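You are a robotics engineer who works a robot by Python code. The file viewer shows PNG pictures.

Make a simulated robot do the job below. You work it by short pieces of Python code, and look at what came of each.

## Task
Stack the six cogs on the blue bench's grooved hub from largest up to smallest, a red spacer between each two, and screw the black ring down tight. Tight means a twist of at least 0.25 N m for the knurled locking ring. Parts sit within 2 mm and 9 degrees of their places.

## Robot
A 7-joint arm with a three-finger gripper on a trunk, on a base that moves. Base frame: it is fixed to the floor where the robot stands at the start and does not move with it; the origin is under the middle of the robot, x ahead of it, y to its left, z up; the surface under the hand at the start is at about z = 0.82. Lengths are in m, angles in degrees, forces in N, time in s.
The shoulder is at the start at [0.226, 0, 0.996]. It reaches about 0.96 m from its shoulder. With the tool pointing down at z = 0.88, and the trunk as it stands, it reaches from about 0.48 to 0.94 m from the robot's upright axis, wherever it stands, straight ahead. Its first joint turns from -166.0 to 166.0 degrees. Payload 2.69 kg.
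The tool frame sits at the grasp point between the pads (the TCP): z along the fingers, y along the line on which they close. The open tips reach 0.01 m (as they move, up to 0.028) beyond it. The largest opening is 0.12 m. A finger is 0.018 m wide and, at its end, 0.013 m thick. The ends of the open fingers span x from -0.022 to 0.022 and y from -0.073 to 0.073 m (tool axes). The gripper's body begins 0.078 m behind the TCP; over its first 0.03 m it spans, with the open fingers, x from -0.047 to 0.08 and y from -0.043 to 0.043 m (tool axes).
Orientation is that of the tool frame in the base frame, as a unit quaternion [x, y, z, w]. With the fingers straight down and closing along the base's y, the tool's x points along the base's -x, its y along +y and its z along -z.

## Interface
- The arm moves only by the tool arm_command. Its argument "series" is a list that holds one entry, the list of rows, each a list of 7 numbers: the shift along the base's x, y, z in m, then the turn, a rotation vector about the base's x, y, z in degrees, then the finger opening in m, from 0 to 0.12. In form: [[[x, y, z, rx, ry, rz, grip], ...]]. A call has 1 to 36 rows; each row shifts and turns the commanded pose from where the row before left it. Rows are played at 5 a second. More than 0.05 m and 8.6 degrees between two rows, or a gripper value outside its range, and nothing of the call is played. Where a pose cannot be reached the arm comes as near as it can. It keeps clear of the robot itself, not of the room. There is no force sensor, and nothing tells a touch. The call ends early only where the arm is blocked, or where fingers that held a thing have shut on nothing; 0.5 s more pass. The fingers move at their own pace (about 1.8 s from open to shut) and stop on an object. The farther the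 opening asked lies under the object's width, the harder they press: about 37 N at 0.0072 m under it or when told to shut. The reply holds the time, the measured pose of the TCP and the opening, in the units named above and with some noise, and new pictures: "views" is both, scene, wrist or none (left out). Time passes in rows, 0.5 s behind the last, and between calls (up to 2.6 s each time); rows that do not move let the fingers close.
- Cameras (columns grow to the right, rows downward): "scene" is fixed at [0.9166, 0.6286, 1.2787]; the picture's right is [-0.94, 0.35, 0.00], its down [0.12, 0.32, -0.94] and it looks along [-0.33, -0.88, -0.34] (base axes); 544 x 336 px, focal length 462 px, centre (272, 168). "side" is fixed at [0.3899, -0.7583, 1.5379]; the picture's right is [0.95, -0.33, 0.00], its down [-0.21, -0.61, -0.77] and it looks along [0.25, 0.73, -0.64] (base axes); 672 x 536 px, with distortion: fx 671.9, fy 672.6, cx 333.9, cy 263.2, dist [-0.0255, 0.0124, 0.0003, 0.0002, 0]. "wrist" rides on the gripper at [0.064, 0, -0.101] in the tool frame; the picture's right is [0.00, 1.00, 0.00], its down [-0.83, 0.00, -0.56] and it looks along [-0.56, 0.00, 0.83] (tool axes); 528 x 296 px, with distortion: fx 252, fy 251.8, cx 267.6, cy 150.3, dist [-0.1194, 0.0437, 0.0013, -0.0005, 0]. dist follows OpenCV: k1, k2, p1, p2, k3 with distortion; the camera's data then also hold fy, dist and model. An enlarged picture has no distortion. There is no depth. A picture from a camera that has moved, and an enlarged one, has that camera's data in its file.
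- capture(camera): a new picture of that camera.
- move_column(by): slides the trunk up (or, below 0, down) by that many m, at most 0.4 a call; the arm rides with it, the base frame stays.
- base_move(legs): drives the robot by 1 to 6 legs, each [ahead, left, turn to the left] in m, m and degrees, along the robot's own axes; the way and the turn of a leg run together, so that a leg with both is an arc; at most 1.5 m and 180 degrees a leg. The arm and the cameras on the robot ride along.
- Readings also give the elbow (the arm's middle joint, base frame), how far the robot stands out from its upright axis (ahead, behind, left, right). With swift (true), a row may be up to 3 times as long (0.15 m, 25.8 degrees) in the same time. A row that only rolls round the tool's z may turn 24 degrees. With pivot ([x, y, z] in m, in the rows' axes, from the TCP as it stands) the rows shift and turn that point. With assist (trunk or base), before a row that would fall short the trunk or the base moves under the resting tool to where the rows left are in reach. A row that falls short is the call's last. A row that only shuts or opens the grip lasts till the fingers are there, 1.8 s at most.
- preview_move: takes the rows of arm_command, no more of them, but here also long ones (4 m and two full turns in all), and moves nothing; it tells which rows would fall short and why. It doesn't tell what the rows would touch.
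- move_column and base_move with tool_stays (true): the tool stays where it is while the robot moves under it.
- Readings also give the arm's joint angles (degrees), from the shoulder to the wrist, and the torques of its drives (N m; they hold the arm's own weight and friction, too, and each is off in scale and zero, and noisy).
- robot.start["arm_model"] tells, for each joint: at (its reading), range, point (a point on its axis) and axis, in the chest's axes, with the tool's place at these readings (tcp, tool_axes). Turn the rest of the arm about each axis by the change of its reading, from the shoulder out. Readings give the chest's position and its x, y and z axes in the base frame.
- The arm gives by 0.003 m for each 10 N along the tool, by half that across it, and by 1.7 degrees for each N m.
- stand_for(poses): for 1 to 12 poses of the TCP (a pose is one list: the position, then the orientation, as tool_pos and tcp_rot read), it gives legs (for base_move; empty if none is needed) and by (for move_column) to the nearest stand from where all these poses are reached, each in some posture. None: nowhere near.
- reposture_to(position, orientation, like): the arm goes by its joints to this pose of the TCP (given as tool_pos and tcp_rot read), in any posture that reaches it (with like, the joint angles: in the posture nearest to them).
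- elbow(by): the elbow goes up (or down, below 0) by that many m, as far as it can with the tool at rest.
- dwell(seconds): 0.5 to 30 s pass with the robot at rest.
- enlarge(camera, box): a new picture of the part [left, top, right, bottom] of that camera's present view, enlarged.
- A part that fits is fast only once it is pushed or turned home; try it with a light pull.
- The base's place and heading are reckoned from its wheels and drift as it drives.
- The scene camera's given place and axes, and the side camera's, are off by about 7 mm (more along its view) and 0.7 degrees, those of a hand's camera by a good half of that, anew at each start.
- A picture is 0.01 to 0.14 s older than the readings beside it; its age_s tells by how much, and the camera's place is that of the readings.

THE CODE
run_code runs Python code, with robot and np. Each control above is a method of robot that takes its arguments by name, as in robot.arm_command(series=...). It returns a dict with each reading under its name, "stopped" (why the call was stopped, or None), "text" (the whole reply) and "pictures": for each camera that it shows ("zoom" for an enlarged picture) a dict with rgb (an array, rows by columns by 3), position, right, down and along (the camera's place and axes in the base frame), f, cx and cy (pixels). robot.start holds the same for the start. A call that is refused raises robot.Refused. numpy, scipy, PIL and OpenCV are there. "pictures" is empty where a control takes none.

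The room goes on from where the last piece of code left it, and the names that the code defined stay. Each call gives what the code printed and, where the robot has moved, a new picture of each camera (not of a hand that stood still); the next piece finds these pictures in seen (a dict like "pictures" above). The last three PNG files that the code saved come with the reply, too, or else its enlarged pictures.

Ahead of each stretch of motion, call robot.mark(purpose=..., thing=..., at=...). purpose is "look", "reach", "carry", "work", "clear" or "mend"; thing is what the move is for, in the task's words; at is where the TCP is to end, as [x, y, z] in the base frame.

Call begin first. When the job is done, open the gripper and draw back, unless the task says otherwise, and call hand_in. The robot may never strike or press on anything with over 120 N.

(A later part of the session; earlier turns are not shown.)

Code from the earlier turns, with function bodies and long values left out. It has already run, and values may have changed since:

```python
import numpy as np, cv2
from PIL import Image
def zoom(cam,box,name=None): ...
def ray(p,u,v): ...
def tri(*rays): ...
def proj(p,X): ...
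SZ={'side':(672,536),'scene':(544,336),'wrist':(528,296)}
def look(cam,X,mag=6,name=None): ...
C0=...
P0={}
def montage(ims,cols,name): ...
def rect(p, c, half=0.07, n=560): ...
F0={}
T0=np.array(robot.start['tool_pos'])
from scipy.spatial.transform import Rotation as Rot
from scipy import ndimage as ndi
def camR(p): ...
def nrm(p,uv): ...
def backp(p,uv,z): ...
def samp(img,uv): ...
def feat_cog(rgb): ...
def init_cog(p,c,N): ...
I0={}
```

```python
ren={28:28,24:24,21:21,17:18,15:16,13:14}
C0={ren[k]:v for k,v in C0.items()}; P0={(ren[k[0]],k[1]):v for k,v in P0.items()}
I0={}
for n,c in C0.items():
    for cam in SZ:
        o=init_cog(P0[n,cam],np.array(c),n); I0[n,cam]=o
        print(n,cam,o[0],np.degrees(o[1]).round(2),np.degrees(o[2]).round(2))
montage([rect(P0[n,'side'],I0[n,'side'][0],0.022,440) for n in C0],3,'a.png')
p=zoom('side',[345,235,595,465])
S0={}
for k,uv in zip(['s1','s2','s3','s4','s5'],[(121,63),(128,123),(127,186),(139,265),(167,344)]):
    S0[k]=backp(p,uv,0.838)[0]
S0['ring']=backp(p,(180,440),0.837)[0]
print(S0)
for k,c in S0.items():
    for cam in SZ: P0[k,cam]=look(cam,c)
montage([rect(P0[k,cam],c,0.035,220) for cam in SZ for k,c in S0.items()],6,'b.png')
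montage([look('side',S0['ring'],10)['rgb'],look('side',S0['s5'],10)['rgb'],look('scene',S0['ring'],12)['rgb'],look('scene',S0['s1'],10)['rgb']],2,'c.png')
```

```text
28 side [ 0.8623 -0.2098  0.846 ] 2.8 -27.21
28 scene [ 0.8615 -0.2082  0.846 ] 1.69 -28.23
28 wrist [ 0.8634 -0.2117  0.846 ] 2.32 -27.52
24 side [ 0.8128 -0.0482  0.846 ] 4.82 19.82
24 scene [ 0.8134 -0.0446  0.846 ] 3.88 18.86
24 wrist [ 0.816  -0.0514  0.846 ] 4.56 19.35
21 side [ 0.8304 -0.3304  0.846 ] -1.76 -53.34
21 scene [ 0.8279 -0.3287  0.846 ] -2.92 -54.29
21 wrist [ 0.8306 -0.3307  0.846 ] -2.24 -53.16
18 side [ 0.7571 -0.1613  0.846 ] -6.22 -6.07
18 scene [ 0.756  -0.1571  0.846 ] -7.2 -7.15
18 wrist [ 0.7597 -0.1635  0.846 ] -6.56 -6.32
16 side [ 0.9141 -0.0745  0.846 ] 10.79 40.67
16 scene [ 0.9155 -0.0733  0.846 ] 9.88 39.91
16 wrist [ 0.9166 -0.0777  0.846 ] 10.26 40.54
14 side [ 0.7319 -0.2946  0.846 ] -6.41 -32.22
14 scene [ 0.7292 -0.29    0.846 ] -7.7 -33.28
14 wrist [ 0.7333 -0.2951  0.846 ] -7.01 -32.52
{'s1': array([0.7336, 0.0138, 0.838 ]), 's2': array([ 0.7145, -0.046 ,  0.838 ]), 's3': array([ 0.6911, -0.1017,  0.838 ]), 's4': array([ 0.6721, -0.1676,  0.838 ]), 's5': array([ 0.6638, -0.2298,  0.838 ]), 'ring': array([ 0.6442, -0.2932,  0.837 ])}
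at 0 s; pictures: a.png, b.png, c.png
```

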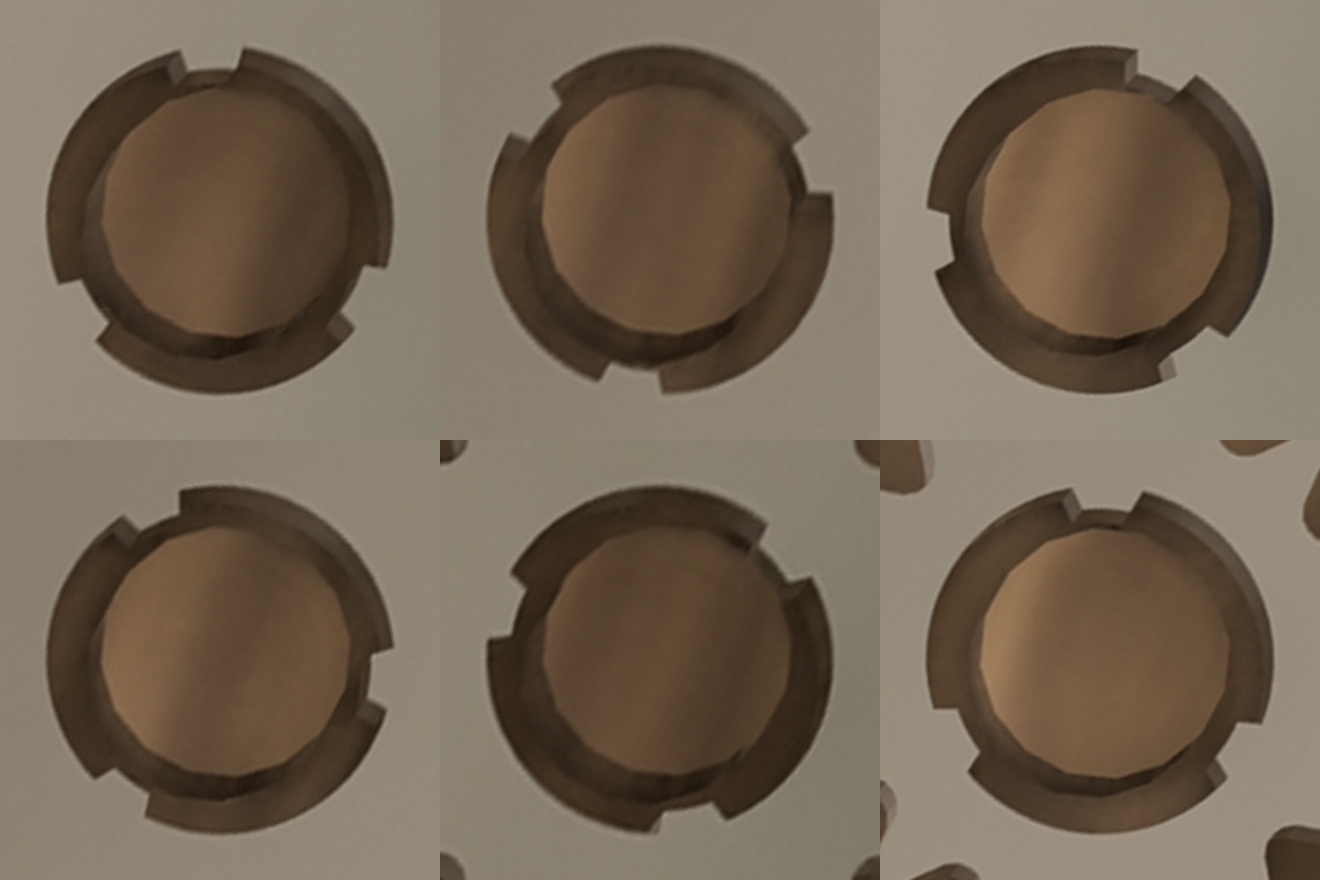

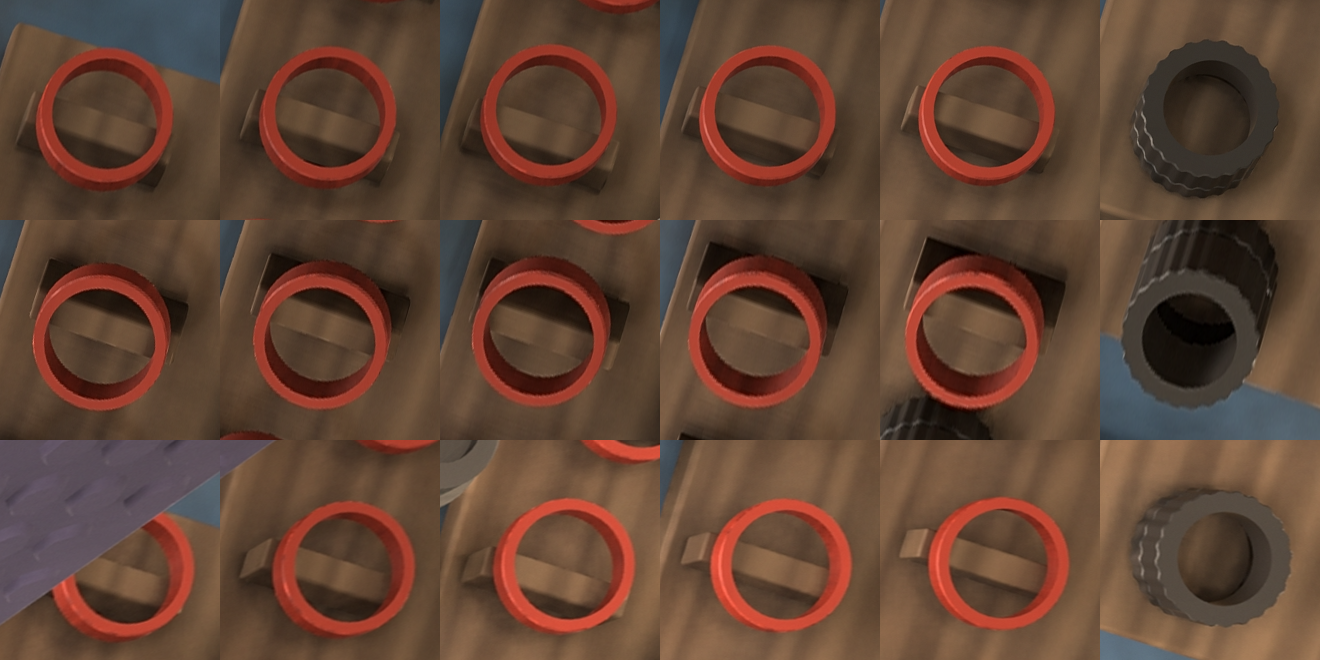

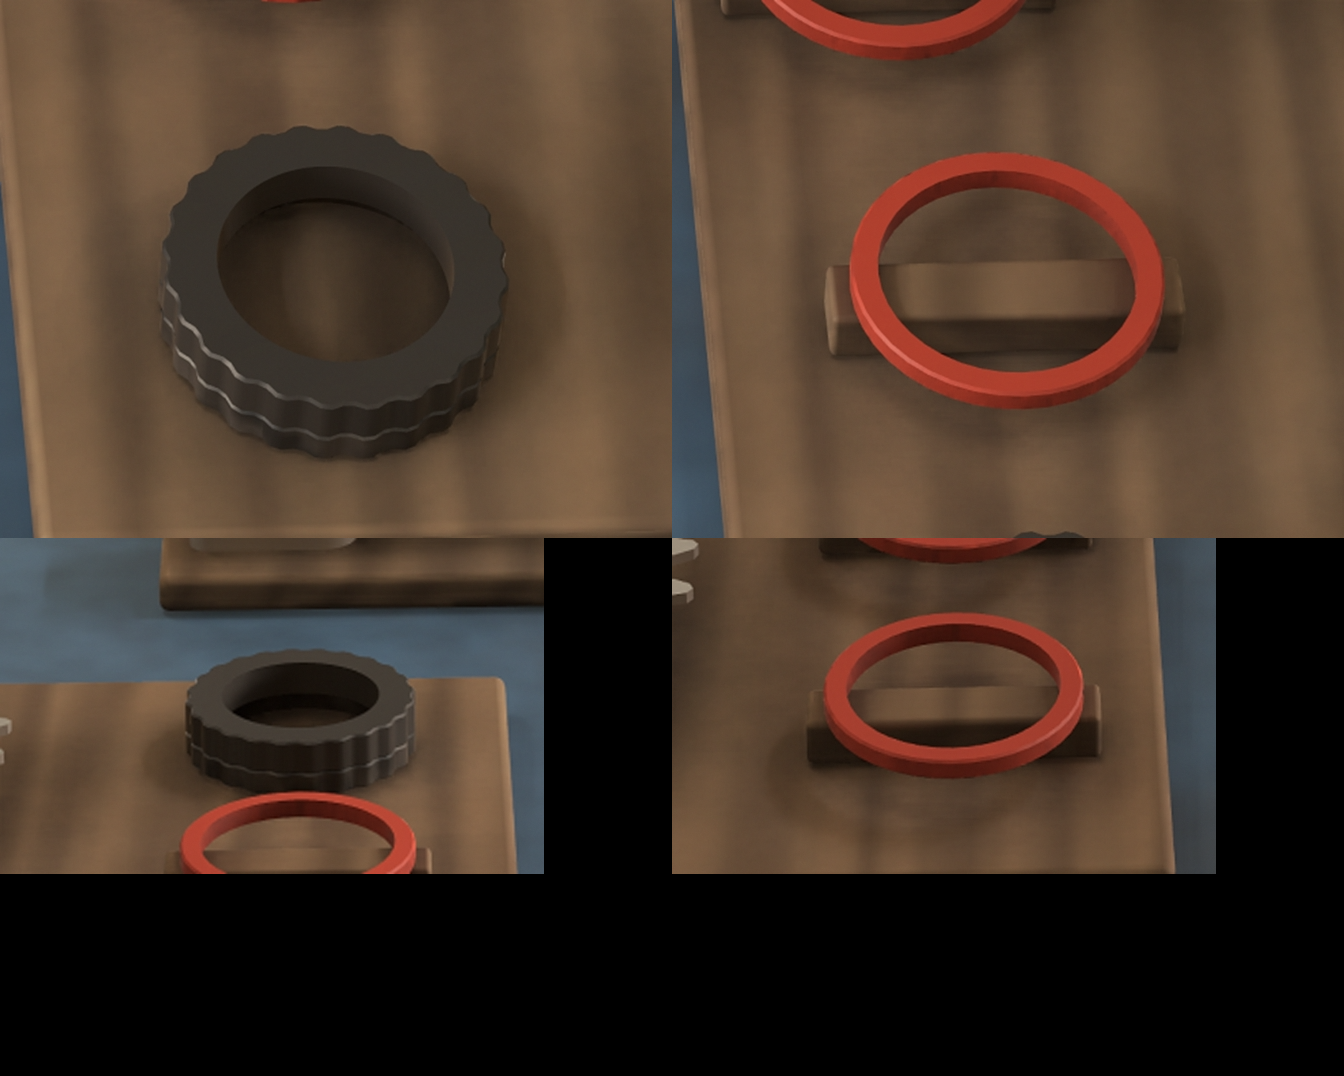

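```python
def Rp(N): return 0.0127/2/np.sin(np.pi/N)
# tooth profile as cosine series
aa=(np.arange(10)+.5)/10*np.pi; hh=np.array([2.72,2.23,1.13,-0.28,-1.59,-2.67,-3.37,-3.8,-4.05,-4.17])/1000
TP=np.linalg.lstsq(np.cos(np.outer(aa,np.arange(4))),hh,rcond=None)[0]; print(TP*1000)
def rtooth(N,th,tp=None):
    tp=TP if tp is None else tp
    k=np.arange(len(tp)); a=np.outer(N*th,k)
    return Rp(N)+np.cos(a)@tp, -(np.sin(a)*k*N)@tp
def find_edges(p,P,Nn,img,search,sign=-1,ming=3,sig=0.8,first=False):
    # P points, Nn outward normals (3D); search in m; returns uv and ok
    u0=proj(p,P); u1=proj(p,P+Nn*search); d=u1-u0
    Tn=np.cross([0,0,1.],Nn); tt=proj(p,P+Tn*1e-4)-u0; tt/=np.linalg.norm(tt,axis=1)[:,None]
    nn=np.c_[tt[:,1],-tt[:,0]]; L=np.sum(nn*d,1); nn*=np.sign(L)[:,None]; L=np.maximum(np.abs(L),2.0)
    M=int(np.ceil(L.max())*4); s=np.arange(-M,M+1)/4.
    uv=u0[:,None,:]+nn[:,None,:]*s[None,:,None]
    if img.ndim==2:
        g=np.gradient(ndi.gaussian_filter1d(samp(ndi.gaussian_filter(img,sig),uv),2,axis=1),axis=1)*4
        g=np.abs(g) if sign==0 else g*sign
    else:
        g=np.sqrt(sum((np.gradient(ndi.gaussian_filter1d(samp(ndi.gaussian_filter(img[...,c].astype(float),sig),uv),2,axis=1),axis=1)*4)**2 for c in range(3))/3)
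    g2=np.where(np.abs(s)[None,:]<=L[:,None],g,-1e9); i=np.clip(np.argmax(g2,1),1,2*M-1); j=np.arange(len(i))
    a,b,c=g[j,i-1],g[j,i],g[j,i+1]; den=a-2*b+c
    off=np.where(den<0,0.5*(a-c)/np.minimum(den,-1e-9),0)
    e=u0+nn*(s[i]+np.clip(off,-1,1)/4)[:,None]; H,W=img.shape[:2]
    ok=(b>ming)&(b>=a)&(b>=c)&(e[:,0]>4)&(e[:,1]>4)&(e[:,0]<W-4)&(e[:,1]<H-4)
    return e,ok
def cog_pts(N,c,ph,per=14):
    th=np.arange(N*per)*2*np.pi/(N*per); r,dr=rtooth(N,th); t=th+ph
    er=np.c_[np.cos(t),np.sin(t),0*t]; et=np.c_[-np.sin(t),np.cos(t),0*t]
    n=er*r[:,None]-et*dr[:,None]; n/=np.linalg.norm(n,axis=1)[:,None]
    return c+er*r[:,None],n
def circ_pts(c,r,t): 
    er=np.c_[np.cos(t),np.sin(t),0*t]; return np.array(c)+er*r,er
def draw(p,ptsets,scale=1):
    im=cv2.resize(p['rgb'],None,fx=scale,fy=scale,interpolation=cv2.INTER_CUBIC).copy()
    for uv,col in ptsets:
        for u,v in uv*scale:
            if 0<=u<im.shape[1] and 0<=v<im.shape[0]: im[int(v),int(u)]=col
    return im
def bright(im,g=0.6): return (255*(im/255.)**g).astype(np.uint8)
H0=np.array([0.575,-0.104,0.90])
for cam in SZ: P0['hub',cam]=look(cam,H0,{'side':8,'scene':7,'wrist':5}[cam])
for cam,nm in zip(SZ,'abc'): Image.fromarray(bright(cv2.resize(P0['hub',cam]['rgb'],None,fx=2,fy=2,interpolation=cv2.INTER_CUBIC))).save(nm+'.png')
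```

```text
[-1.385   3.4917  0.7496  0.0186]
at 0 s; pictures: a.png, b.png, c.png
```

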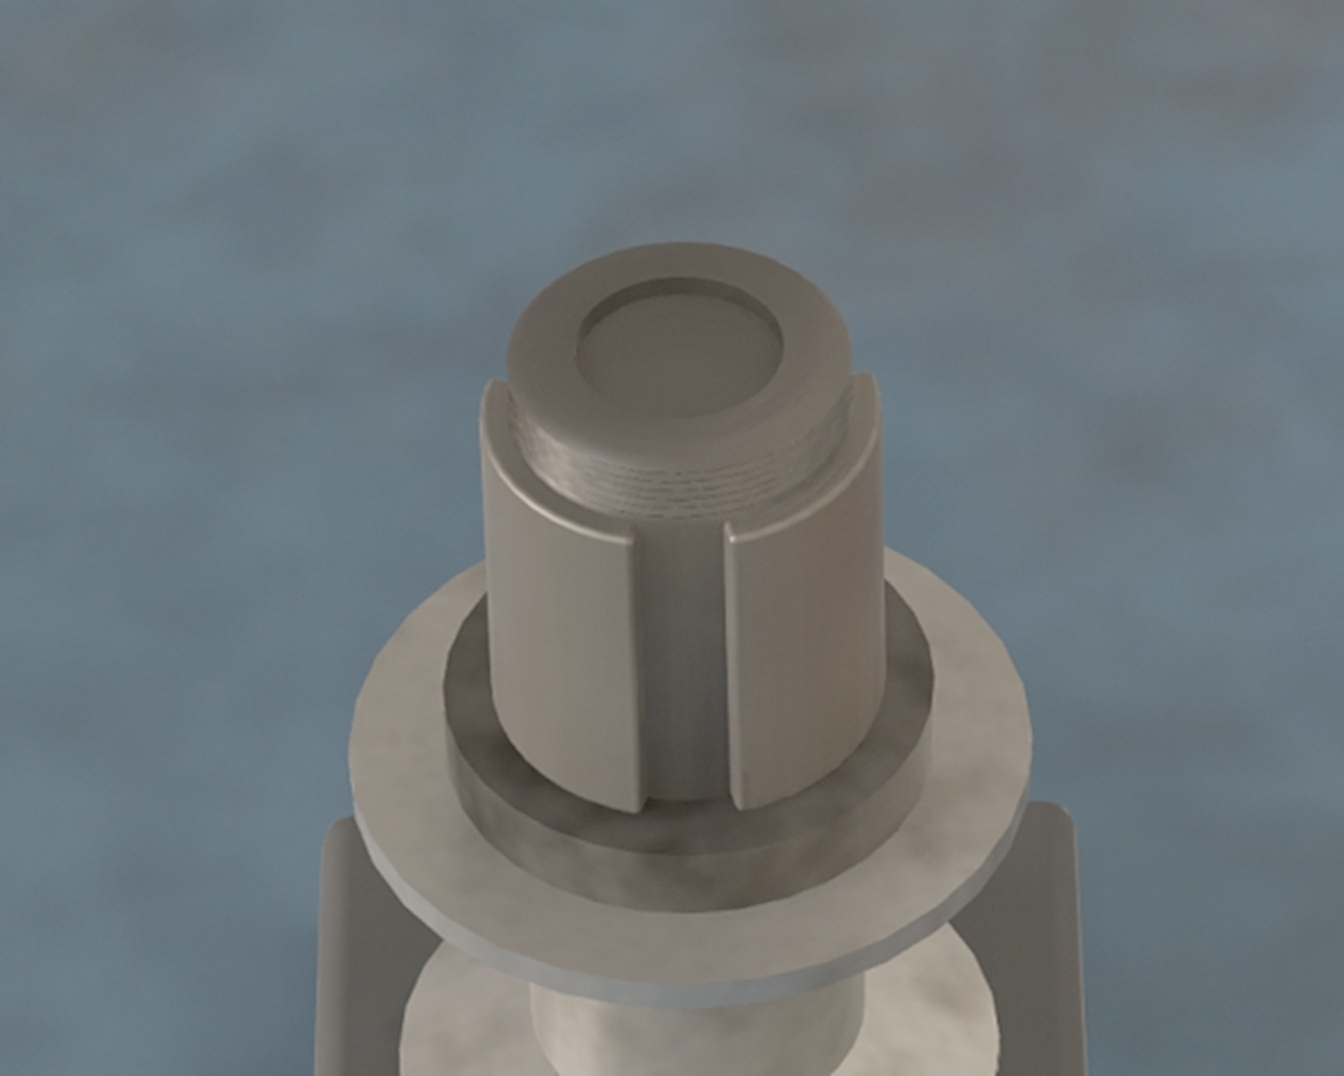

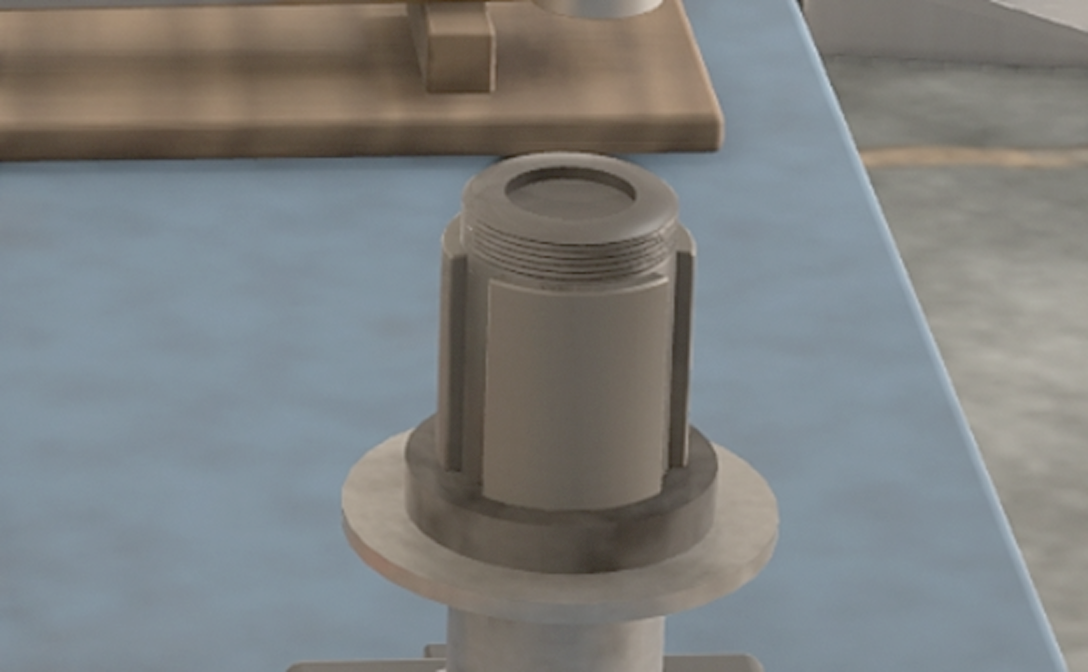

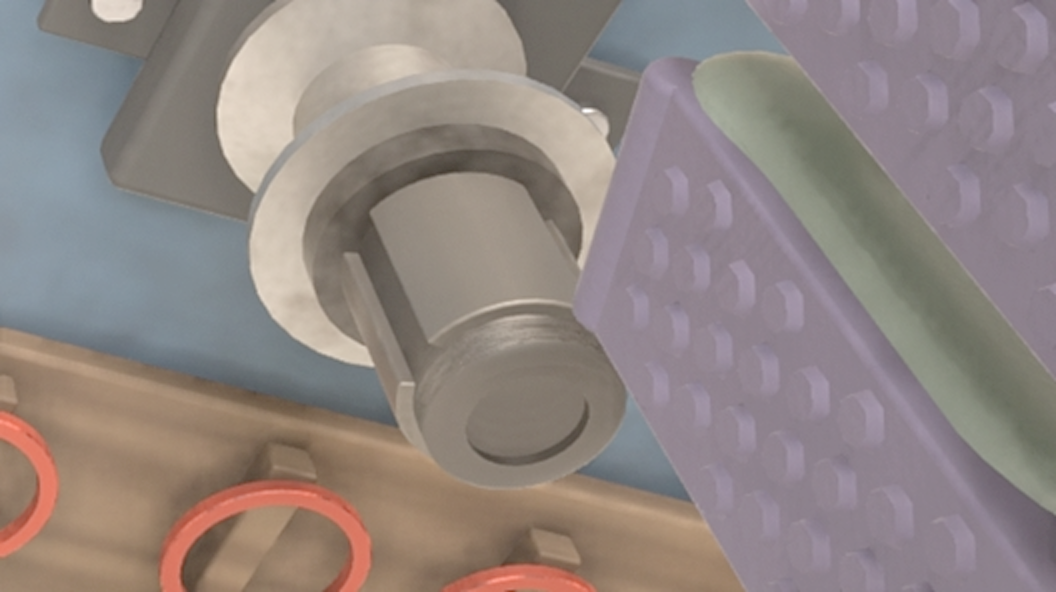

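```python
Rdown=Rot.from_quat([0,1,0,0]).as_matrix()
# nominal wrist mount in tool frame
a_=np.radians(34.0)
Rm=np.c_[[0,1,0],[-np.cos(a_),0,-np.sin(a_)],[-np.sin(a_),0,np.cos(a_)]]; tm=np.array([0.064,0,-0.101])
PAR={};PRI={}
def addpar(k,v,s,mean=None):
    v=np.atleast_1d(np.array(v,float)); PAR[k]=v.copy(); PRI[k]=(v.copy() if mean is None else np.array(mean,float),np.broadcast_to(np.array(s,float),v.shape).copy())
d2r=np.pi/180
addpar('side',np.zeros(7),[.005,.005,.008,.5*d2r,.5*d2r,.5*d2r,0.002]);addpar('scene',np.zeros(7),[.005,.005,.008,.5*d2r,.5*d2r,.5*d2r,0.002]);addpar('wrist',np.zeros(7),[.003,.003,.005,.3*d2r,.3*d2r,.3*d2r,0.002])
addpar('pose0',np.zeros(6),[.0008]*3+[.15*d2r]*3)
for k,p in list(P0.items())+list(F0.items()):
    if 'cam' not in p: p['cam']='wrist'
    p['pose']='pose0'
def cal(p,Q=None):
    Q=PAR if Q is None else Q
    if '_R' not in p: p['_R']=camR(p)
    R=p['_R'];o=p['position'];c=Q[p['cam']]
    if p['cam']=='wrist' and p.get('pose') in Q:
        e=Q[p['pose']]; tcp=o-R@Rm.T@tm; dR=Rot.from_rotvec(e[3:]).as_matrix()
        o=tcp+e[:3]+dR@(o-tcp); R=dR@R
    o=o+R@c[:3]; R=R@Rot.from_rotvec(c[3:6]).as_matrix()
    return dict(rgb=p['rgb'],position=o,right=R[:,0],down=R[:,1],along=R[:,2],f=p['f']*(1+c[6]),cx=p['cx'],cy=p['cy'],R=R,cam=p['cam'])
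def bp(q,uv,z):
    d=nrm(q,uv)@q['R'].T; o=q['position']; return o+d*((z-o[2])/d[:,2])[:,None]
def toolpose(pw,Q=None):
    Q=PAR if Q is None else Q
    if '_R' not in pw: pw['_R']=camR(pw)
    R=pw['_R']@Rm.T; t=pw['position']-R@tm
    if pw.get('pose') in Q:
        e=Q[pw['pose']]; t=t+e[:3]; R=Rot.from_rotvec(e[3:]).as_matrix()@R
    return t,R
OBS={}
def solve(free=None,keys=None,verbose=True):
    free=list(PAR) if free is None else free; keys=list(OBS) if keys is None else keys
    keys=[k for k in keys if any(d in free for d in OBS[k][1])]
    idx={};n=0
    for k in free: idx[k]=slice(n,n+len(PAR[k])); n+=len(PAR[k])
    for it in range(12):
        H=np.zeros((n,n));g=np.zeros(n)
        for k in free:
            m,s=PRI[k]; i=np.arange(n)[idx[k]]; H[i,i]+=1/s**2; g[i]+=(PAR[k]-m)/s**2
        for k in keys:
            fn,deps,sig,neff=OBS[k]; r=fn(PAR); 
            if len(r)==0: continue
            cols=[];J=[]
            for d in deps:
                if d not in idx: continue
                for j in range(len(PAR[d])):
                    old=PAR[d][j]; PAR[d][j]=old+1e-6; J.append((fn(PAR)-r)/1e-6); PAR[d][j]=old; cols.append(idx[d].start+j)
            J=np.array(J).T; sc=max(sig,1.5*np.median(np.abs(r)))
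            w=1/(1+(r/(2*sc))**2)**2/sig**2*min(1,neff/len(r))
            H[np.ix_(cols,cols)]+=J.T@(J*w[:,None]); g[cols]+=J.T@(w*r)
        dx=-np.linalg.solve(H,g)
        for k in free: PAR[k]+=dx[idx[k]]
        if np.abs(dx).max()<3e-6: break
    Cv=np.sqrt(np.diag(np.linalg.inv(H))); global SD; SD={k:Cv[idx[k]] for k in free}
    if verbose: print('iters',it,{str(k):round(float(np.median(np.abs(OBS[k][0](PAR)))/OBS[k][2]),1) for k in keys if len(OBS[k][0](PAR))})
def show(*ks):
    for k in ks: print(k,(PAR[k]*1000).round(2),'+-',(SD[k]*1000).round(2) if k in SD else '')
def deps(p): return [p['cam']]+([p['pose']] if p['cam']=='wrist' else [])
addpar('zc',0.846,0.05); addpar('tp',TP,0.001); addpar('rb',0.0175,0.001)
for n in C0:
    c,ph,tb=I0[n,'side'][:3]
    # phase = a tooth that is in line with a tab
    cand=[(abs(((tb+k*2*np.pi/3-ph)*n+np.pi)%(2*np.pi)-np.pi),tb+k*2*np.pi/3) for k in (0,1,-1)]
    t=min(cand)[1]; ph=ph+round((t-ph)*n/2/np.pi)*2*np.pi/n
    print(n,np.degrees([t,ph]))
    addpar(f'c{n}',[c[0],c[1],ph],[.05,.05,.3])
def obs_cog(key,p,n,q=None,c=None,ph=None,search=0.0008,mask=None):
    q=cal(p) if q is None else q
    if c is None: c=np.r_[PAR[f'c{n}'][:2],PAR['zc']]; ph=PAR[f'c{n}'][2]
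    img=feat_cog(p['rgb']); P,Nn=cog_pts(n,c,ph)
    far=np.sum((q['position']-P)*Nn,1)<0   # only edges with no side face seen
    e,ok=find_edges(q,P,Nn,img,search); e1=e[ok]
    t=np.concatenate([ph+np.radians(np.arange(17,104,3)+120*k) for k in range(3)]); P,Nn=circ_pts(c,PAR['rb'][0],t)
    e,ok=find_edges(q,P,-Nn,img,search); e2=e[ok]
    def fn(Q):
        qq=cal(p,Q); cc=Q[f'c{n}']; X=bp(qq,e1,Q['zc'][0])[:,:2]-cc[:2]
        r=np.hypot(*X.T); rm,dr=rtooth(n,np.arctan2(X[:,1],X[:,0])-cc[2],Q['tp'])
        X2=bp(qq,e2,Q['zc'][0])[:,:2]-cc[:2]
        return np.r_[(r-rm)/np.sqrt(1+(dr/rm)**2),np.hypot(*X2.T)-Q['rb'][0]]
    OBS[key]=(fn,deps(p)+[f'c{n}','zc','tp','rb'],0.00012,25); return np.r_[e1,e2]
for n in C0:
    for cam in SZ:
        c,ph,tb=I0[n,cam][:3]; t=PAR[f'c{n}'][2]; ph=ph+round((t-ph)*n/2/np.pi)*2*np.pi/n
        obs_cog((n,cam,0),P0[n,cam],n,P0[n,cam],c,ph)
addpar('hub',[0.575,-0.104],0.05)
addpar('recess',[0.009,0.922],0.05);addpar('collar',[0.0215,0.882],0.05);addpar('flange',[0.03,0.874],0.05)
addpar('spl',[0.0172,0.913,-105*d2r,14*d2r],[.01,.05,.5,.2])
def obs_circ_pts(key,p,e,ck,rk,sig=0.00015,neff=15):
    e=np.array(e,float)
    def fn(Q):
        X=bp(cal(p,Q),e,Q[rk][1])[:,:2]-Q[ck][:2]; return np.hypot(*X.T)-Q[rk][0]
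    OBS[key]=(fn,deps(p)+[ck,rk],sig,neff)
hp={'side':{'recess':[(576,347),(783,347),(680,277),(680,418)],'collar':[(444,690),(934,680),(690,855)],'flange':[(349,755),(1032,740),(690,984)]},
'scene':{'recess':[(505,192),(637,194),(570,167),(570,219)],'collar':[(405,457),(718,462)],'flange':[(341,497),(779,510),(560,603)]},
'wrist':{'recess':[(468,425),(589,405),(520,465)],'collar':[(455,149),(318,270)],'flange':[(470,82),(250,255),(330,356)]}}
for cam in hp:
    for k,e in hp[cam].items(): obs_circ_pts((k,cam,0),P0['hub',cam],np.array(e)/2,'hub',k,0.0002)
solve()
show('side','scene','wrist','pose0','zc','tp','rb','hub','recess','collar','flange',*[f'c{n}' for n in C0])
```

```text
28 [92.7933 92.8035]
24 [139.8176 139.8156]
21 [-173.3406 -173.1934]
18 [-126.0735 -126.2161]
16 [-79.3303 -79.2066]
14 [-32.2175 -32.1227]
iters 10 {"(28, 'side', 0)": 0.4, "(28, 'scene', 0)": 0.5, "(28, 'wrist', 0)": 0.4, "(24, 'side', 0)": 0.4, "(24, 'scene', 0)": 0.3, "(24, 'wrist', 0)": 0.4, "(21, 'side', 0)": 0.4, "(21, 'scene', 0)": 0.5, "(21, 'wrist', 0)": 0.4, "(18, 'side', 0)": 0.4, "(18, 'scene', 0)": 0.4, "(18, 'wrist', 0)": 0.4, "(16, 'side', 0)": 0.3, "(16, 'scene', 0)": 0.3, "(16, 'wrist', 0)": 0.6, "(14, 'side', 0)": 0.5, "(14, 'scene', 0)": 0.6, "(14, 'wrist', 0)": 0.4, "('recess', 'side', 0)": 0.2, "('collar', 'side', 0)": 0.2, "('flange', 'side', 0)": 0.2, "('recess', 'scene', 0)": 0.5, "('collar', 'scene', 0)": 0.4, "('flange', 'scene', 0)": 0.0, "('recess', 'wrist', 0)": 0.6, "('collar', 'wrist', 0)": 1.7, "('flange', 'wrist', 0)": 0.9}
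side [-0.25 -0.29  1.04  0.05  4.87 -1.61 -0.47] +- [3.13 2.64 3.16 0.42 2.41 2.02 1.41]
scene [-3.48  2.68  6.71  3.66 -6.59 -9.76 -0.  ] +- [3.68 2.97 2.87 0.25 2.93 1.07 1.25]
wrist [ 1.08  0.49 -4.41  0.39 -1.48 -3.57  0.31] +- [2.52 2.34 3.11 2.37 2.72 3.13 1.54]
pose0 [-0.05  0.08  0.12 -0.89  0.06  0.49] +- [0.79 0.79 0.79 2.34 2.34 2.43]
zc [845.27] +- [2.89]
tp [-0.94  3.59  0.63 -0.06] +- [0.04 0.01 0.02 0.02]
rb [17.38] +- [0.02]
hub [ 580.76 -105.22] +- [2.57 2.59]
recess [  8.84 922.77] +- [0.07 2.88]
collar [ 21.39 883.26] +- [0.1  2.89]
flange [ 30.04 876.39] +- [0.09 2.89]
c28 [ 867.73 -209.98 1619.13] +- [2.6  2.85 3.14]
c24 [ 818.37  -48.18 2439.42] +- [2.6  2.79 3.15]
c21 [  835.53  -330.73 -3023.39] +- [2.66 2.81 3.17]
c18 [  762.33  -161.55 -2203.04] +- [2.58 2.72 3.19]
c16 [  920.19   -74.46 -1382.69] +- [2.61 2.93 3.21]
c14 [ 736.67 -294.86 -562.42] +- [2.62 2.7  3.26]
at 0 s; pictures: none, as the robot has not moved
```

```python
def obs_pts(key,p,uvs,fX,dp,sig=0.00015,neff=20):
    uvs=np.array(uvs,float)
    def fn(Q):
        q=cal(p,Q); X=fX(Q); z=(X-q['position'])@q['along']
        return ((proj(q,X)-uvs)*(z/q['f'])[:,None]).ravel()
    OBS[key]=(fn,list(dict.fromkeys(deps(p)+dp)),sig,neff)
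def splX(spec):
    def f(Q):
        r,z,a,h=Q['spl']; 
        return np.array([[Q['hub'][0]+r*np.cos(a+k*2*np.pi/3+s*h),Q['hub'][1]+r*np.sin(a+k*2*np.pi/3+s*h),z if top else Q['collar'][1]] for k,s,top in spec])
    return f
obs_pts(('spl','side',0),P0['hub','side'],np.array([(638,812),(741,810),(632,541),(734,541)])/2,splX([(0,-1,0),(0,1,0),(0,-1,1),(0,1,1)]),['spl','hub','collar'])
obs_pts(('spl','scene',0),P0['hub','scene'],np.array([(489,281),(667,279),(450,258),(696,251),(483,495),(662,490)])/2,splX([(1,1,1),(2,-1,1),(1,-1,1),(2,1,1),(1,1,0),(2,-1,0)]),['spl','hub','collar'],0.0002)
solve(verbose=False);show('spl','hub');print(np.degrees(PAR['spl'][2:]))
for k in [('spl','side',0),('spl','scene',0)]: print(OBS[k][0](PAR)*1000)
F0['wL2']=zoom('wrist',[112,118,200,167]);F0['wR2']=zoom('wrist',[338,98,426,147]);F0['wR3']=zoom('wrist',[330,140,418,189])
for k,nm in zip(['wL2','wR2','wR3'],'abc'):
    F0[k]['cam']='wrist';F0[k]['pose']='pose0'
    Image.fromarray(bright(cv2.resize(F0[k]['rgb'],None,fx=2,fy=2,interpolation=cv2.INTER_CUBIC),0.8)).save(nm+'.png')
```

```text
spl [   17.09   915.54 -1870.18   260.58] +- [0.1  2.88 5.86 4.26]
hub [ 580.7  -105.24] +- [2.57 2.59]
[-107.1532   14.9299]
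[ 0.0838  0.0758  0.0052  0.0508 -0.1795  0.22    0.0219  0.0293]
[ 0.0861 -0.0808  0.3416 -0.157   0.132  -0.0944 -0.2238  0.3876  0.0057  0.0049 -0.168   0.2995]
at 0 s; pictures: a.png, b.png, c.png
```

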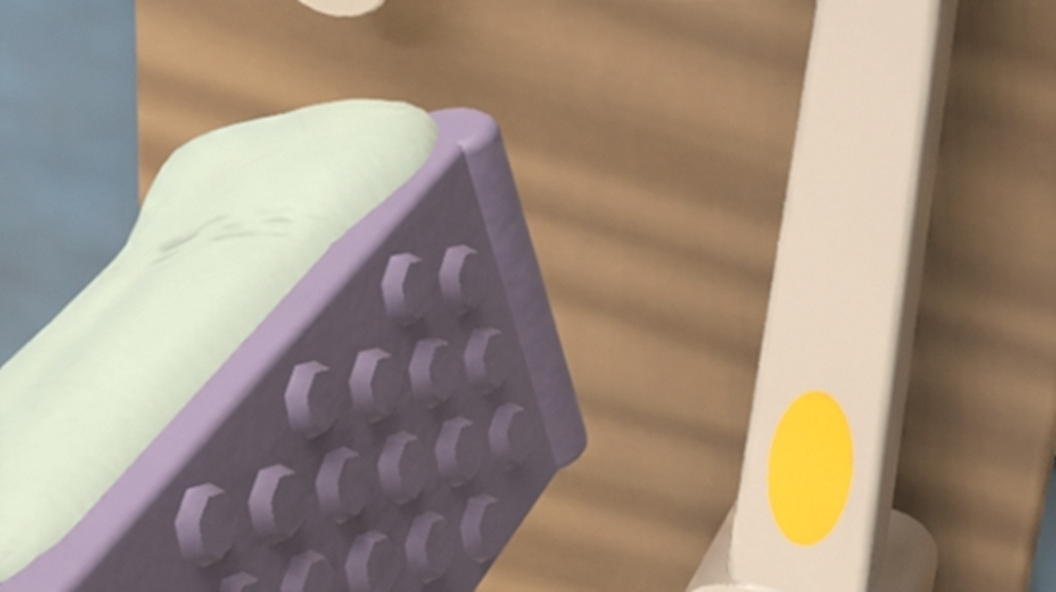

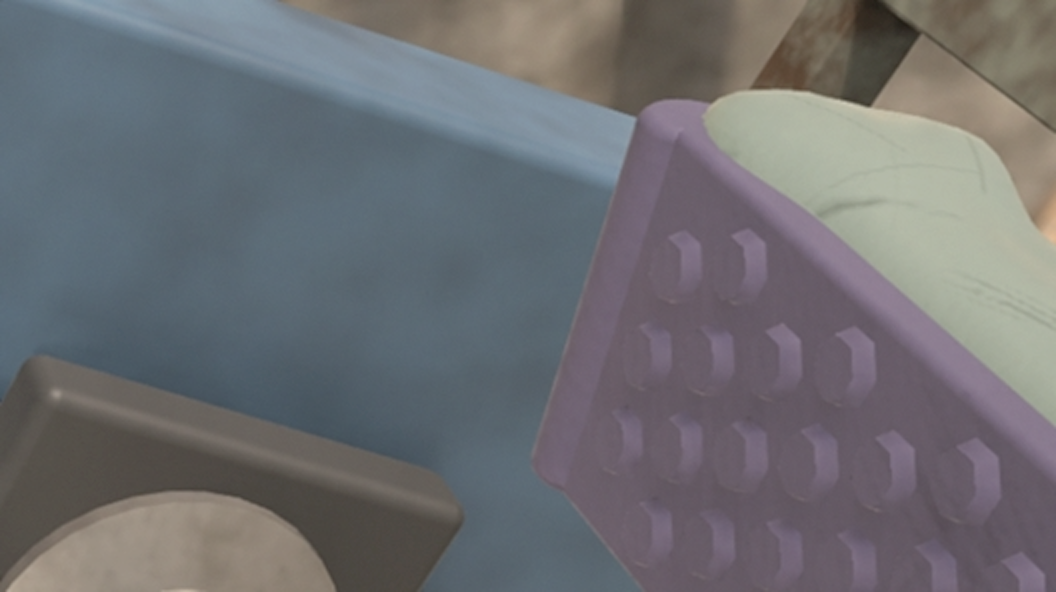

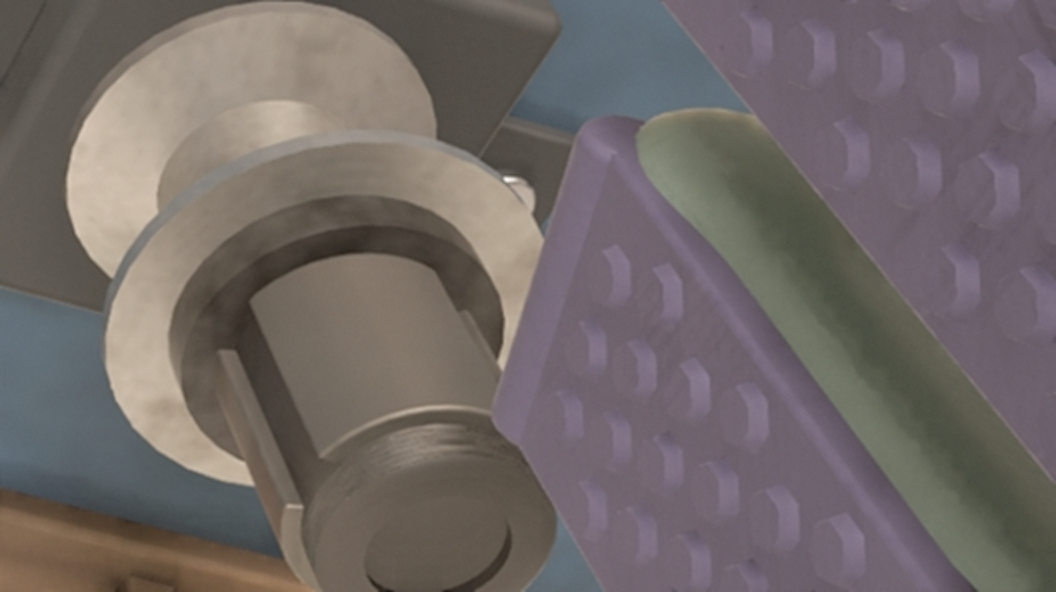

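```python
addpar('fing',[0.008,0.0007,0.003,0.008,0.013],[.0006,.0004,.001,.0006,.0004]); addpar('tip0',[0.060,0.010],[0.0002,0.0004])
def fingX(pw,tipk,spec):
    def f(Q):
        a,b,c,a2,xs=Q['fing'];h,zt=Q[tipk]; t,R=toolpose(pw,Q); out=[]
        for fi,kind in spec:
            x0={'L':0,'R1':xs,'R2':-xs}[fi]; s=-1 if fi=='L' else 1
            out.append({'cn':[x0+a,s*(h+b),zt-c],'cf':[x0-a,s*(h+b),zt-c],'tf':[x0-a2,s*h,zt-0.0006],'bp':[x0+0.0085,s*(h+.0003),zt],'bm':[x0-0.0085,s*(h+.0003),zt]}[kind])
        return t+np.array(out)@R.T
    return f
pw=F0['wL2']
for k,fi,uv in [('wL2','L',[(460,146),(557,466),(585,443)]),('wR2','R1',[(681,133),(563,488),(533,462)]),('wR3','R2',[(613,154),(521,443),(493,418)])]:
    obs_pts((k,0),F0[k],np.array(uv)/2,fingX(pw,'tip0',[(fi,'cn'),(fi,'cf'),(fi,'tf')]),['fing','tip0','pose0'],0.00015)
obs_pts(('cL',0),F0['cL'],[(287,209),(330,207)],fingX(pw,'tip0',[('L','bm'),('L','bp')]),['fing','tip0','pose0'],0.0005)
obs_pts(('sR',0),F0['sR'],[(210,306),(454,256)],fingX(pw,'tip0',[('R1','bp'),('R2','bm')]),['fing','tip0','pose0'],0.0004)
solve(verbose=False)
for k in ['wL2','wR2','wR3','cL','sR']: print(k,OBS[k,0][0](PAR)*1000)
show('side','scene','wrist','pose0','fing','tip0','zc','tp','rb','hub','recess','collar','spl','c28'); print(toolpose(pw))
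# spacers
addpar('sp',[0.0176,0.021,0.840,0.0035],[.002,.002,.02,.002])
def feat_red(rgb): a=rgb.astype(float); return 200*(a[...,0]-a[...,1])/(a[...,0]+a[...,1]+20)
def ring_sil(q,c,ri,ro,h,search,img,sgn=-1,ming=4,excl=None):
    # silhouette edges of a flat ring: returns list of (uv, is_outer, is_top)
    t=np.radians(np.arange(0,360,3.)); out=[]; v=(q['position']-c)[:2]; v/=np.linalg.norm(v); cs=np.cos(t)*v[0]+np.sin(t)*v[1]
    for outer,top,sel in [(1,1,cs<-0.1),(1,0,cs>0.25),(0,1,cs>0.3),(0,0,cs<-0.3)]:
        P,Nn=circ_pts(c-[0,0,0 if top else h],ro if outer else ri,t[sel])
        e,ok=find_edges(q,P,Nn if outer else -Nn,img,search,sgn,ming); out.append((e[ok],outer,top))
    return out
def obs_sp(key,p,k,search=0.0012):
    q=cal(p); ri,ro,z,h=PAR['sp']; E=ring_sil(q,np.r_[PAR[k],z],ri,ro,h,search,feat_red(p['rgb']))
    def fn(Q):
        qq=cal(p,Q); ri,ro,z,h=Q['sp']
        return np.concatenate([np.hypot(*(bp(qq,e,z if top else z-h)[:,:2]-Q[k]).T)-(ro if o else ri) for e,o,top in E if len(e)]+[np.zeros(0)])
    OBS[key]=(fn,deps(p)+[k,'sp'],0.00015,15)
for k in ['s1','s2','s3','s4','s5']:
    q=cal(P0[k,'side']); c=S0[k]+[0.005,0,0.001]; im=rect(q,c,0.03,300); m=feat_red(im)>80; yy,xx=np.nonzero(m)
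    addpar(k,[c[0]+((xx.max()+xx.min())/2-150)*0.0002,c[1]-((yy.max()+yy.min())/2-150)*0.0002],0.02)
for s in (0.002,0.001):
    for k in ['s1','s2','s3','s4','s5']:
        for cam in SZ:
            if (k,cam)!=('s1','wrist'): obs_sp((k,cam,0),P0[k,cam],k,s)
    solve(verbose=s<0.0015)
show('sp','s1','s2','s3','s4','s5')
```

```text
wL2 [ 0.0099  0.0174 -0.0258  0.0765  0.0136 -0.007 ]
wR2 [-0.0559 -0.0577  0.0821 -0.0473  0.0461  0.0515]
wR3 [ 0.0015  0.056  -0.042  -0.025   0.0282 -0.0819]
cL [ 0.7631 -0.1043 -0.4102 -0.4003]
sR [ 0.3012  0.3137 -0.0211  0.3616]
side [-1.88  3.92  1.67  0.18  3.02 -3.34 -0.59] +- [1.48 0.94 1.59 0.4  1.83 1.51 1.37]
scene [  1.62   5.1   10.08   3.68  -8.83 -10.66  -0.27] +- [2.4  0.96 1.58 0.25 2.18 0.81 1.23]
wrist [-0.47 -4.51 -3.57  0.86 -1.51 -8.39  0.44] +- [0.36 0.43 0.59 2.23 2.21 0.83 1.15]
pose0 [ 0.14  0.09  0.28  1.84 -0.42 -1.  ] +- [0.78 0.79 0.78 1.88 2.21 2.17]
fing [ 8.72  0.74  2.42  8.55 13.03] +- [0.08 0.22 0.38 0.25 0.08]
tip0 [59.99  9.91] +- [0.17 0.4 ]
zc [841.86] +- [0.94]
tp [-0.94  3.59  0.63 -0.06] +- [0.04 0.01 0.02 0.02]
rb [17.39] +- [0.02]
hub [ 576.9  -106.37] +- [0.88 0.88]
recess [  8.84 919.37] +- [0.06 0.92]
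collar [ 21.47 880.27] +- [0.09 0.94]
spl [   17.1    912.1  -1866.65   260.3 ] +- [0.1  0.93 5.49 4.26]
c28 [ 864.16 -210.4  1621.65] +- [0.93 1.29 2.36]
(array([ 0.4099, -0.2479,  1.0803]), array([[-1.    , -0.0018, -0.0034],
       [-0.0018,  1.    ,  0.0001],
       [ 0.0034,  0.0001, -1.    ]]))
iters 11 {"(28, 'side', 0)": 0.4, "(28, 'scene', 0)": 0.5, "(28, 'wrist', 0)": 0.7, "(24, 'side', 0)": 0.4, "(24, 'scene', 0)": 0.5, "(24, 'wrist', 0)": 0.5, "(21, 'side', 0)": 0.4, "(21, 'scene', 0)": 0.6, "(21, 'wrist', 0)": 0.5, "(18, 'side', 0)": 0.5, "(18, 'scene', 0)": 0.8, "(18, 'wrist', 0)": 1.1, "(16, 'side', 0)": 0.3, "(16, 'scene', 0)": 0.6, "(16, 'wrist', 0)": 0.7, "(14, 'side', 0)": 0.4, "(14, 'scene', 0)": 1.0, "(14, 'wrist', 0)": 0.7, "('recess', 'side', 0)": 0.2, "('collar', 'side', 0)": 0.6, "('flange', 'side', 0)": 0.4, "('recess', 'scene', 0)": 0.8, "('collar', 'scene', 0)": 0.9, "('flange', 'scene', 0)": 1.2, "('recess', 'wrist', 0)": 2.2, "('collar', 'wrist', 0)": 1.1, "('flange', 'wrist', 0)": 2.2, "('spl', 'side', 0)": 0.4, "('spl', 'scene', 0)": 0.4, "('wL2', 0)": 0.1, "('wR2', 0)": 0.4, "('wR3', 0)": 0.3, "('cL', 0)": 1.1, "('sR', 0)": 1.3, "('s1', 'side', 0)": 1.5, "('s1', 'scene', 0)": 0.9, "('s2', 'side', 0)": 3.4, "('s2', 'scene', 0)": 3.3, "('s2', 'wrist', 0)": 3.8, "('s3', 'side', 0)": 3.2, "('s3', 'scene', 0)": 3.9, "('s3', 'wrist', 0)": 2.6, "('s4', 'side', 0)": 1.9, "('s4', 'scene', 0)": 3.7, "('s4', 'wrist', 0)": 2.2, "('s5', 'side', 0)": 1.8, "('s5', 'scene', 0)": 3.7, "('s5', 'wrist', 0)": 2.4}
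sp [ 16.92  20.69 838.7    2.67] +- [0.04 0.04 0.95 0.06]
s1 [731.44   6.16] +- [1.03 1.09]
s2 [713.88 -49.28] +- [0.96 1.05]
s3 [ 693.28 -103.94] +- [0.9  1.01]
s4 [ 670.81 -172.91] +- [0.86 0.97]
s5 [ 662.28 -234.77] +- [0.84 0.96]
at 0 s; pictures: none, as the robot has not moved
```

```python
ims=[]
tt=np.radians(np.arange(0,360,2.))
for cam in SZ:
    k='s4';p=P0[k,cam];q=cal(p);ri,ro,z,h=PAR['sp'];c=np.r_[PAR[k],z]
    E=ring_sil(q,c,ri,ro,h,0.001,feat_red(p['rgb']))
    im=draw(p,[(e,(0,255,0)) for e,_,_ in E]+[(proj(q,circ_pts(c,r,tt)[0]),(255,255,255)) for r in (ri,ro)],3)
    u,v=(proj(q,c)[0]*3).astype(int); s=int(0.027*q['f']/np.dot(c-q['position'],q['along'])*3)
    ims.append(cv2.resize(im[max(v-s,0):v+s,max(u-s,0):u+s],(600,600),interpolation=cv2.INTER_NEAREST))
    f=cv2.resize(np.clip(feat_red(p['rgb'])*2,0,255).astype(np.uint8),None,fx=3,fy=3)
    ims.append(cv2.resize(np.dstack([f]*3)[max(v-s,0):v+s,max(u-s,0):u+s],(600,600)))
montage(ims[0::2]+ims[1::2],3,'a.png')
```

```text
at 0 s; pictures: a.png
```

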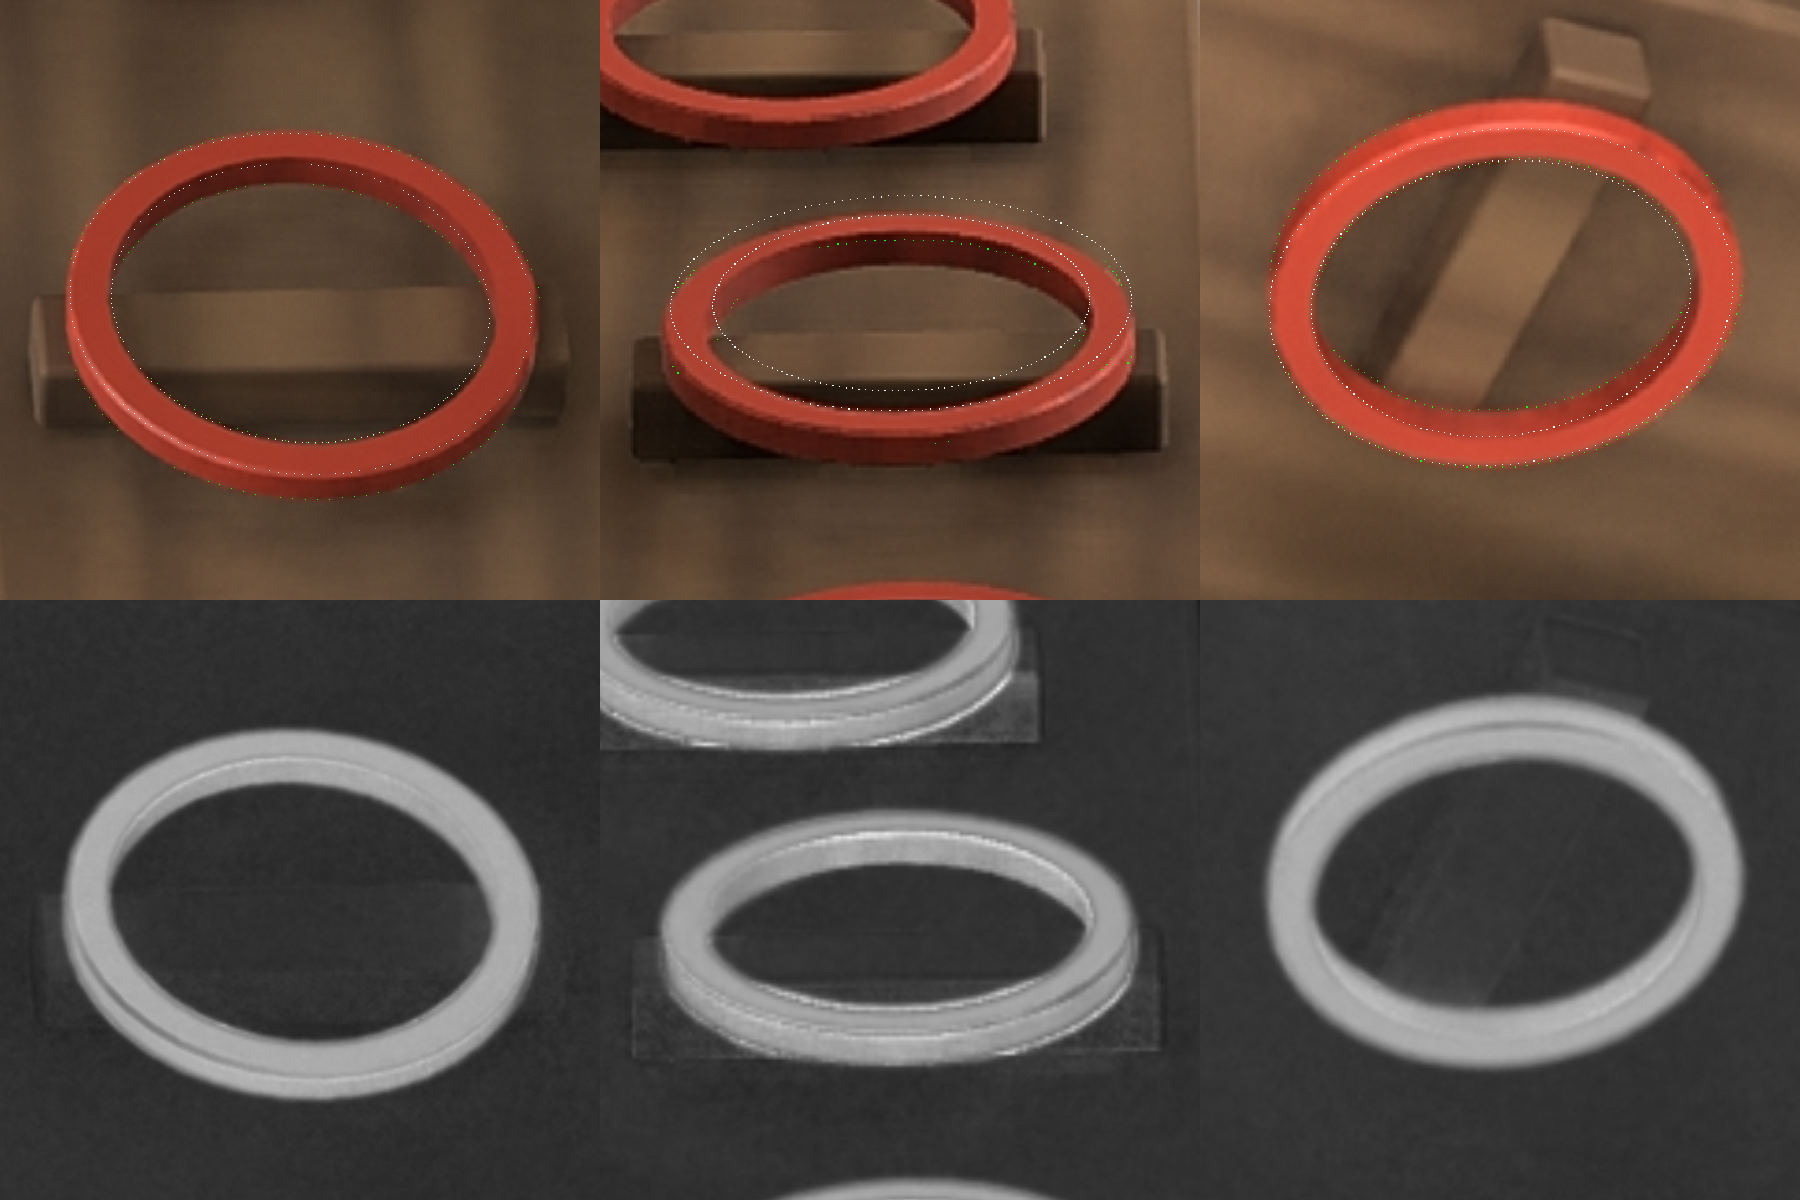

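```python
SPK=['s1','s2','s3','s4','s5']
def feat_red(rgb):
    a=rgb.astype(float); return np.clip(200*(a[...,0]-a[...,1])/(a[...,0]+a[...,1]+10),42,76)*3
for k in list(OBS):
    if k[0] in SPK: del OBS[k]
sv={k:PAR[k].copy() for k in SPK}
solve(verbose=False)
PAR['sp'][:]=[0.0175,0.021,0.837,0.003]
for k in SPK: PAR[k][:]=sv[k]+[0.001,0.0015]
for s in (0.003,0.0015,0.0007):
    for k in SPK:
        for cam in SZ:
            if (k,cam)!=('s1','wrist'): obs_sp((k,cam,0),P0[k,cam],k,s)
    solve(['sp']+SPK,verbose=False)
solve()
show('sp',*SPK)
# ring: inner top edge
for cam in SZ: 
    P0['ring',cam]['pose']='pose0'
montage([bright(rect(cal(P0['ring',cam]),np.array([0.645,-0.296,0.837]),0.03,450)) for cam in SZ],3,'a.png')
pc=zoom('scene',[110,40,250,205],'b.png');pc['cam']='scene'
ps=zoom('side',[470,350,672,536],'c.png');ps['cam']='side'
```

```text
iters 11 {"(28, 'side', 0)": 0.4, "(28, 'scene', 0)": 0.4, "(28, 'wrist', 0)": 0.4, "(24, 'side', 0)": 0.4, "(24, 'scene', 0)": 0.3, "(24, 'wrist', 0)": 0.4, "(21, 'side', 0)": 0.4, "(21, 'scene', 0)": 0.5, "(21, 'wrist', 0)": 0.5, "(18, 'side', 0)": 0.4, "(18, 'scene', 0)": 0.4, "(18, 'wrist', 0)": 0.4, "(16, 'side', 0)": 0.3, "(16, 'scene', 0)": 0.3, "(16, 'wrist', 0)": 0.6, "(14, 'side', 0)": 0.5, "(14, 'scene', 0)": 0.6, "(14, 'wrist', 0)": 0.4, "('recess', 'side', 0)": 0.5, "('collar', 'side', 0)": 0.6, "('flange', 'side', 0)": 0.2, "('recess', 'scene', 0)": 0.5, "('collar', 'scene', 0)": 0.2, "('flange', 'scene', 0)": 0.1, "('recess', 'wrist', 0)": 0.4, "('collar', 'wrist', 0)": 2.2, "('flange', 'wrist', 0)": 0.6, "('spl', 'side', 0)": 0.4, "('spl', 'scene', 0)": 0.6, "('wL2', 0)": 0.1, "('wR2', 0)": 0.4, "('wR3', 0)": 0.2, "('cL', 0)": 0.8, "('sR', 0)": 0.7, "('s1', 'side', 0)": 0.9, "('s1', 'scene', 0)": 1.4, "('s2',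 'side', 0)": 1.0, "('s2', 'scene', 0)": 1.6, "('s2', 'wrist', 0)": 0.8, "('s3', 'side', 0)": 1.1, "('s3', 'scene', 0)": 2.4, "('s3', 'wrist', 0)": 1.1, "('s4', 'side', 0)": 0.9, "('s4', 'scene', 0)": 2.1, "('s4', 'wrist', 0)": 0.8, "('s5', 'side', 0)": 0.9, "('s5', 'scene', 0)": 2.2, "('s5', 'wrist', 0)": 0.8}
sp [ 17.38  20.91 837.76   3.65] +- [0.04 0.04 0.94 0.06]
s1 [732.11   7.76] +- [1.03 1.09]
s2 [713.89 -51.39] +- [0.96 1.05]
s3 [ 690.94 -106.25] +- [0.9  1.01]
s4 [ 671.6  -172.19] +- [0.86 0.97]
s5 [ 662.96 -234.37] +- [0.84 0.96]
at 0 s; pictures: a.png, b.png, c.png
```

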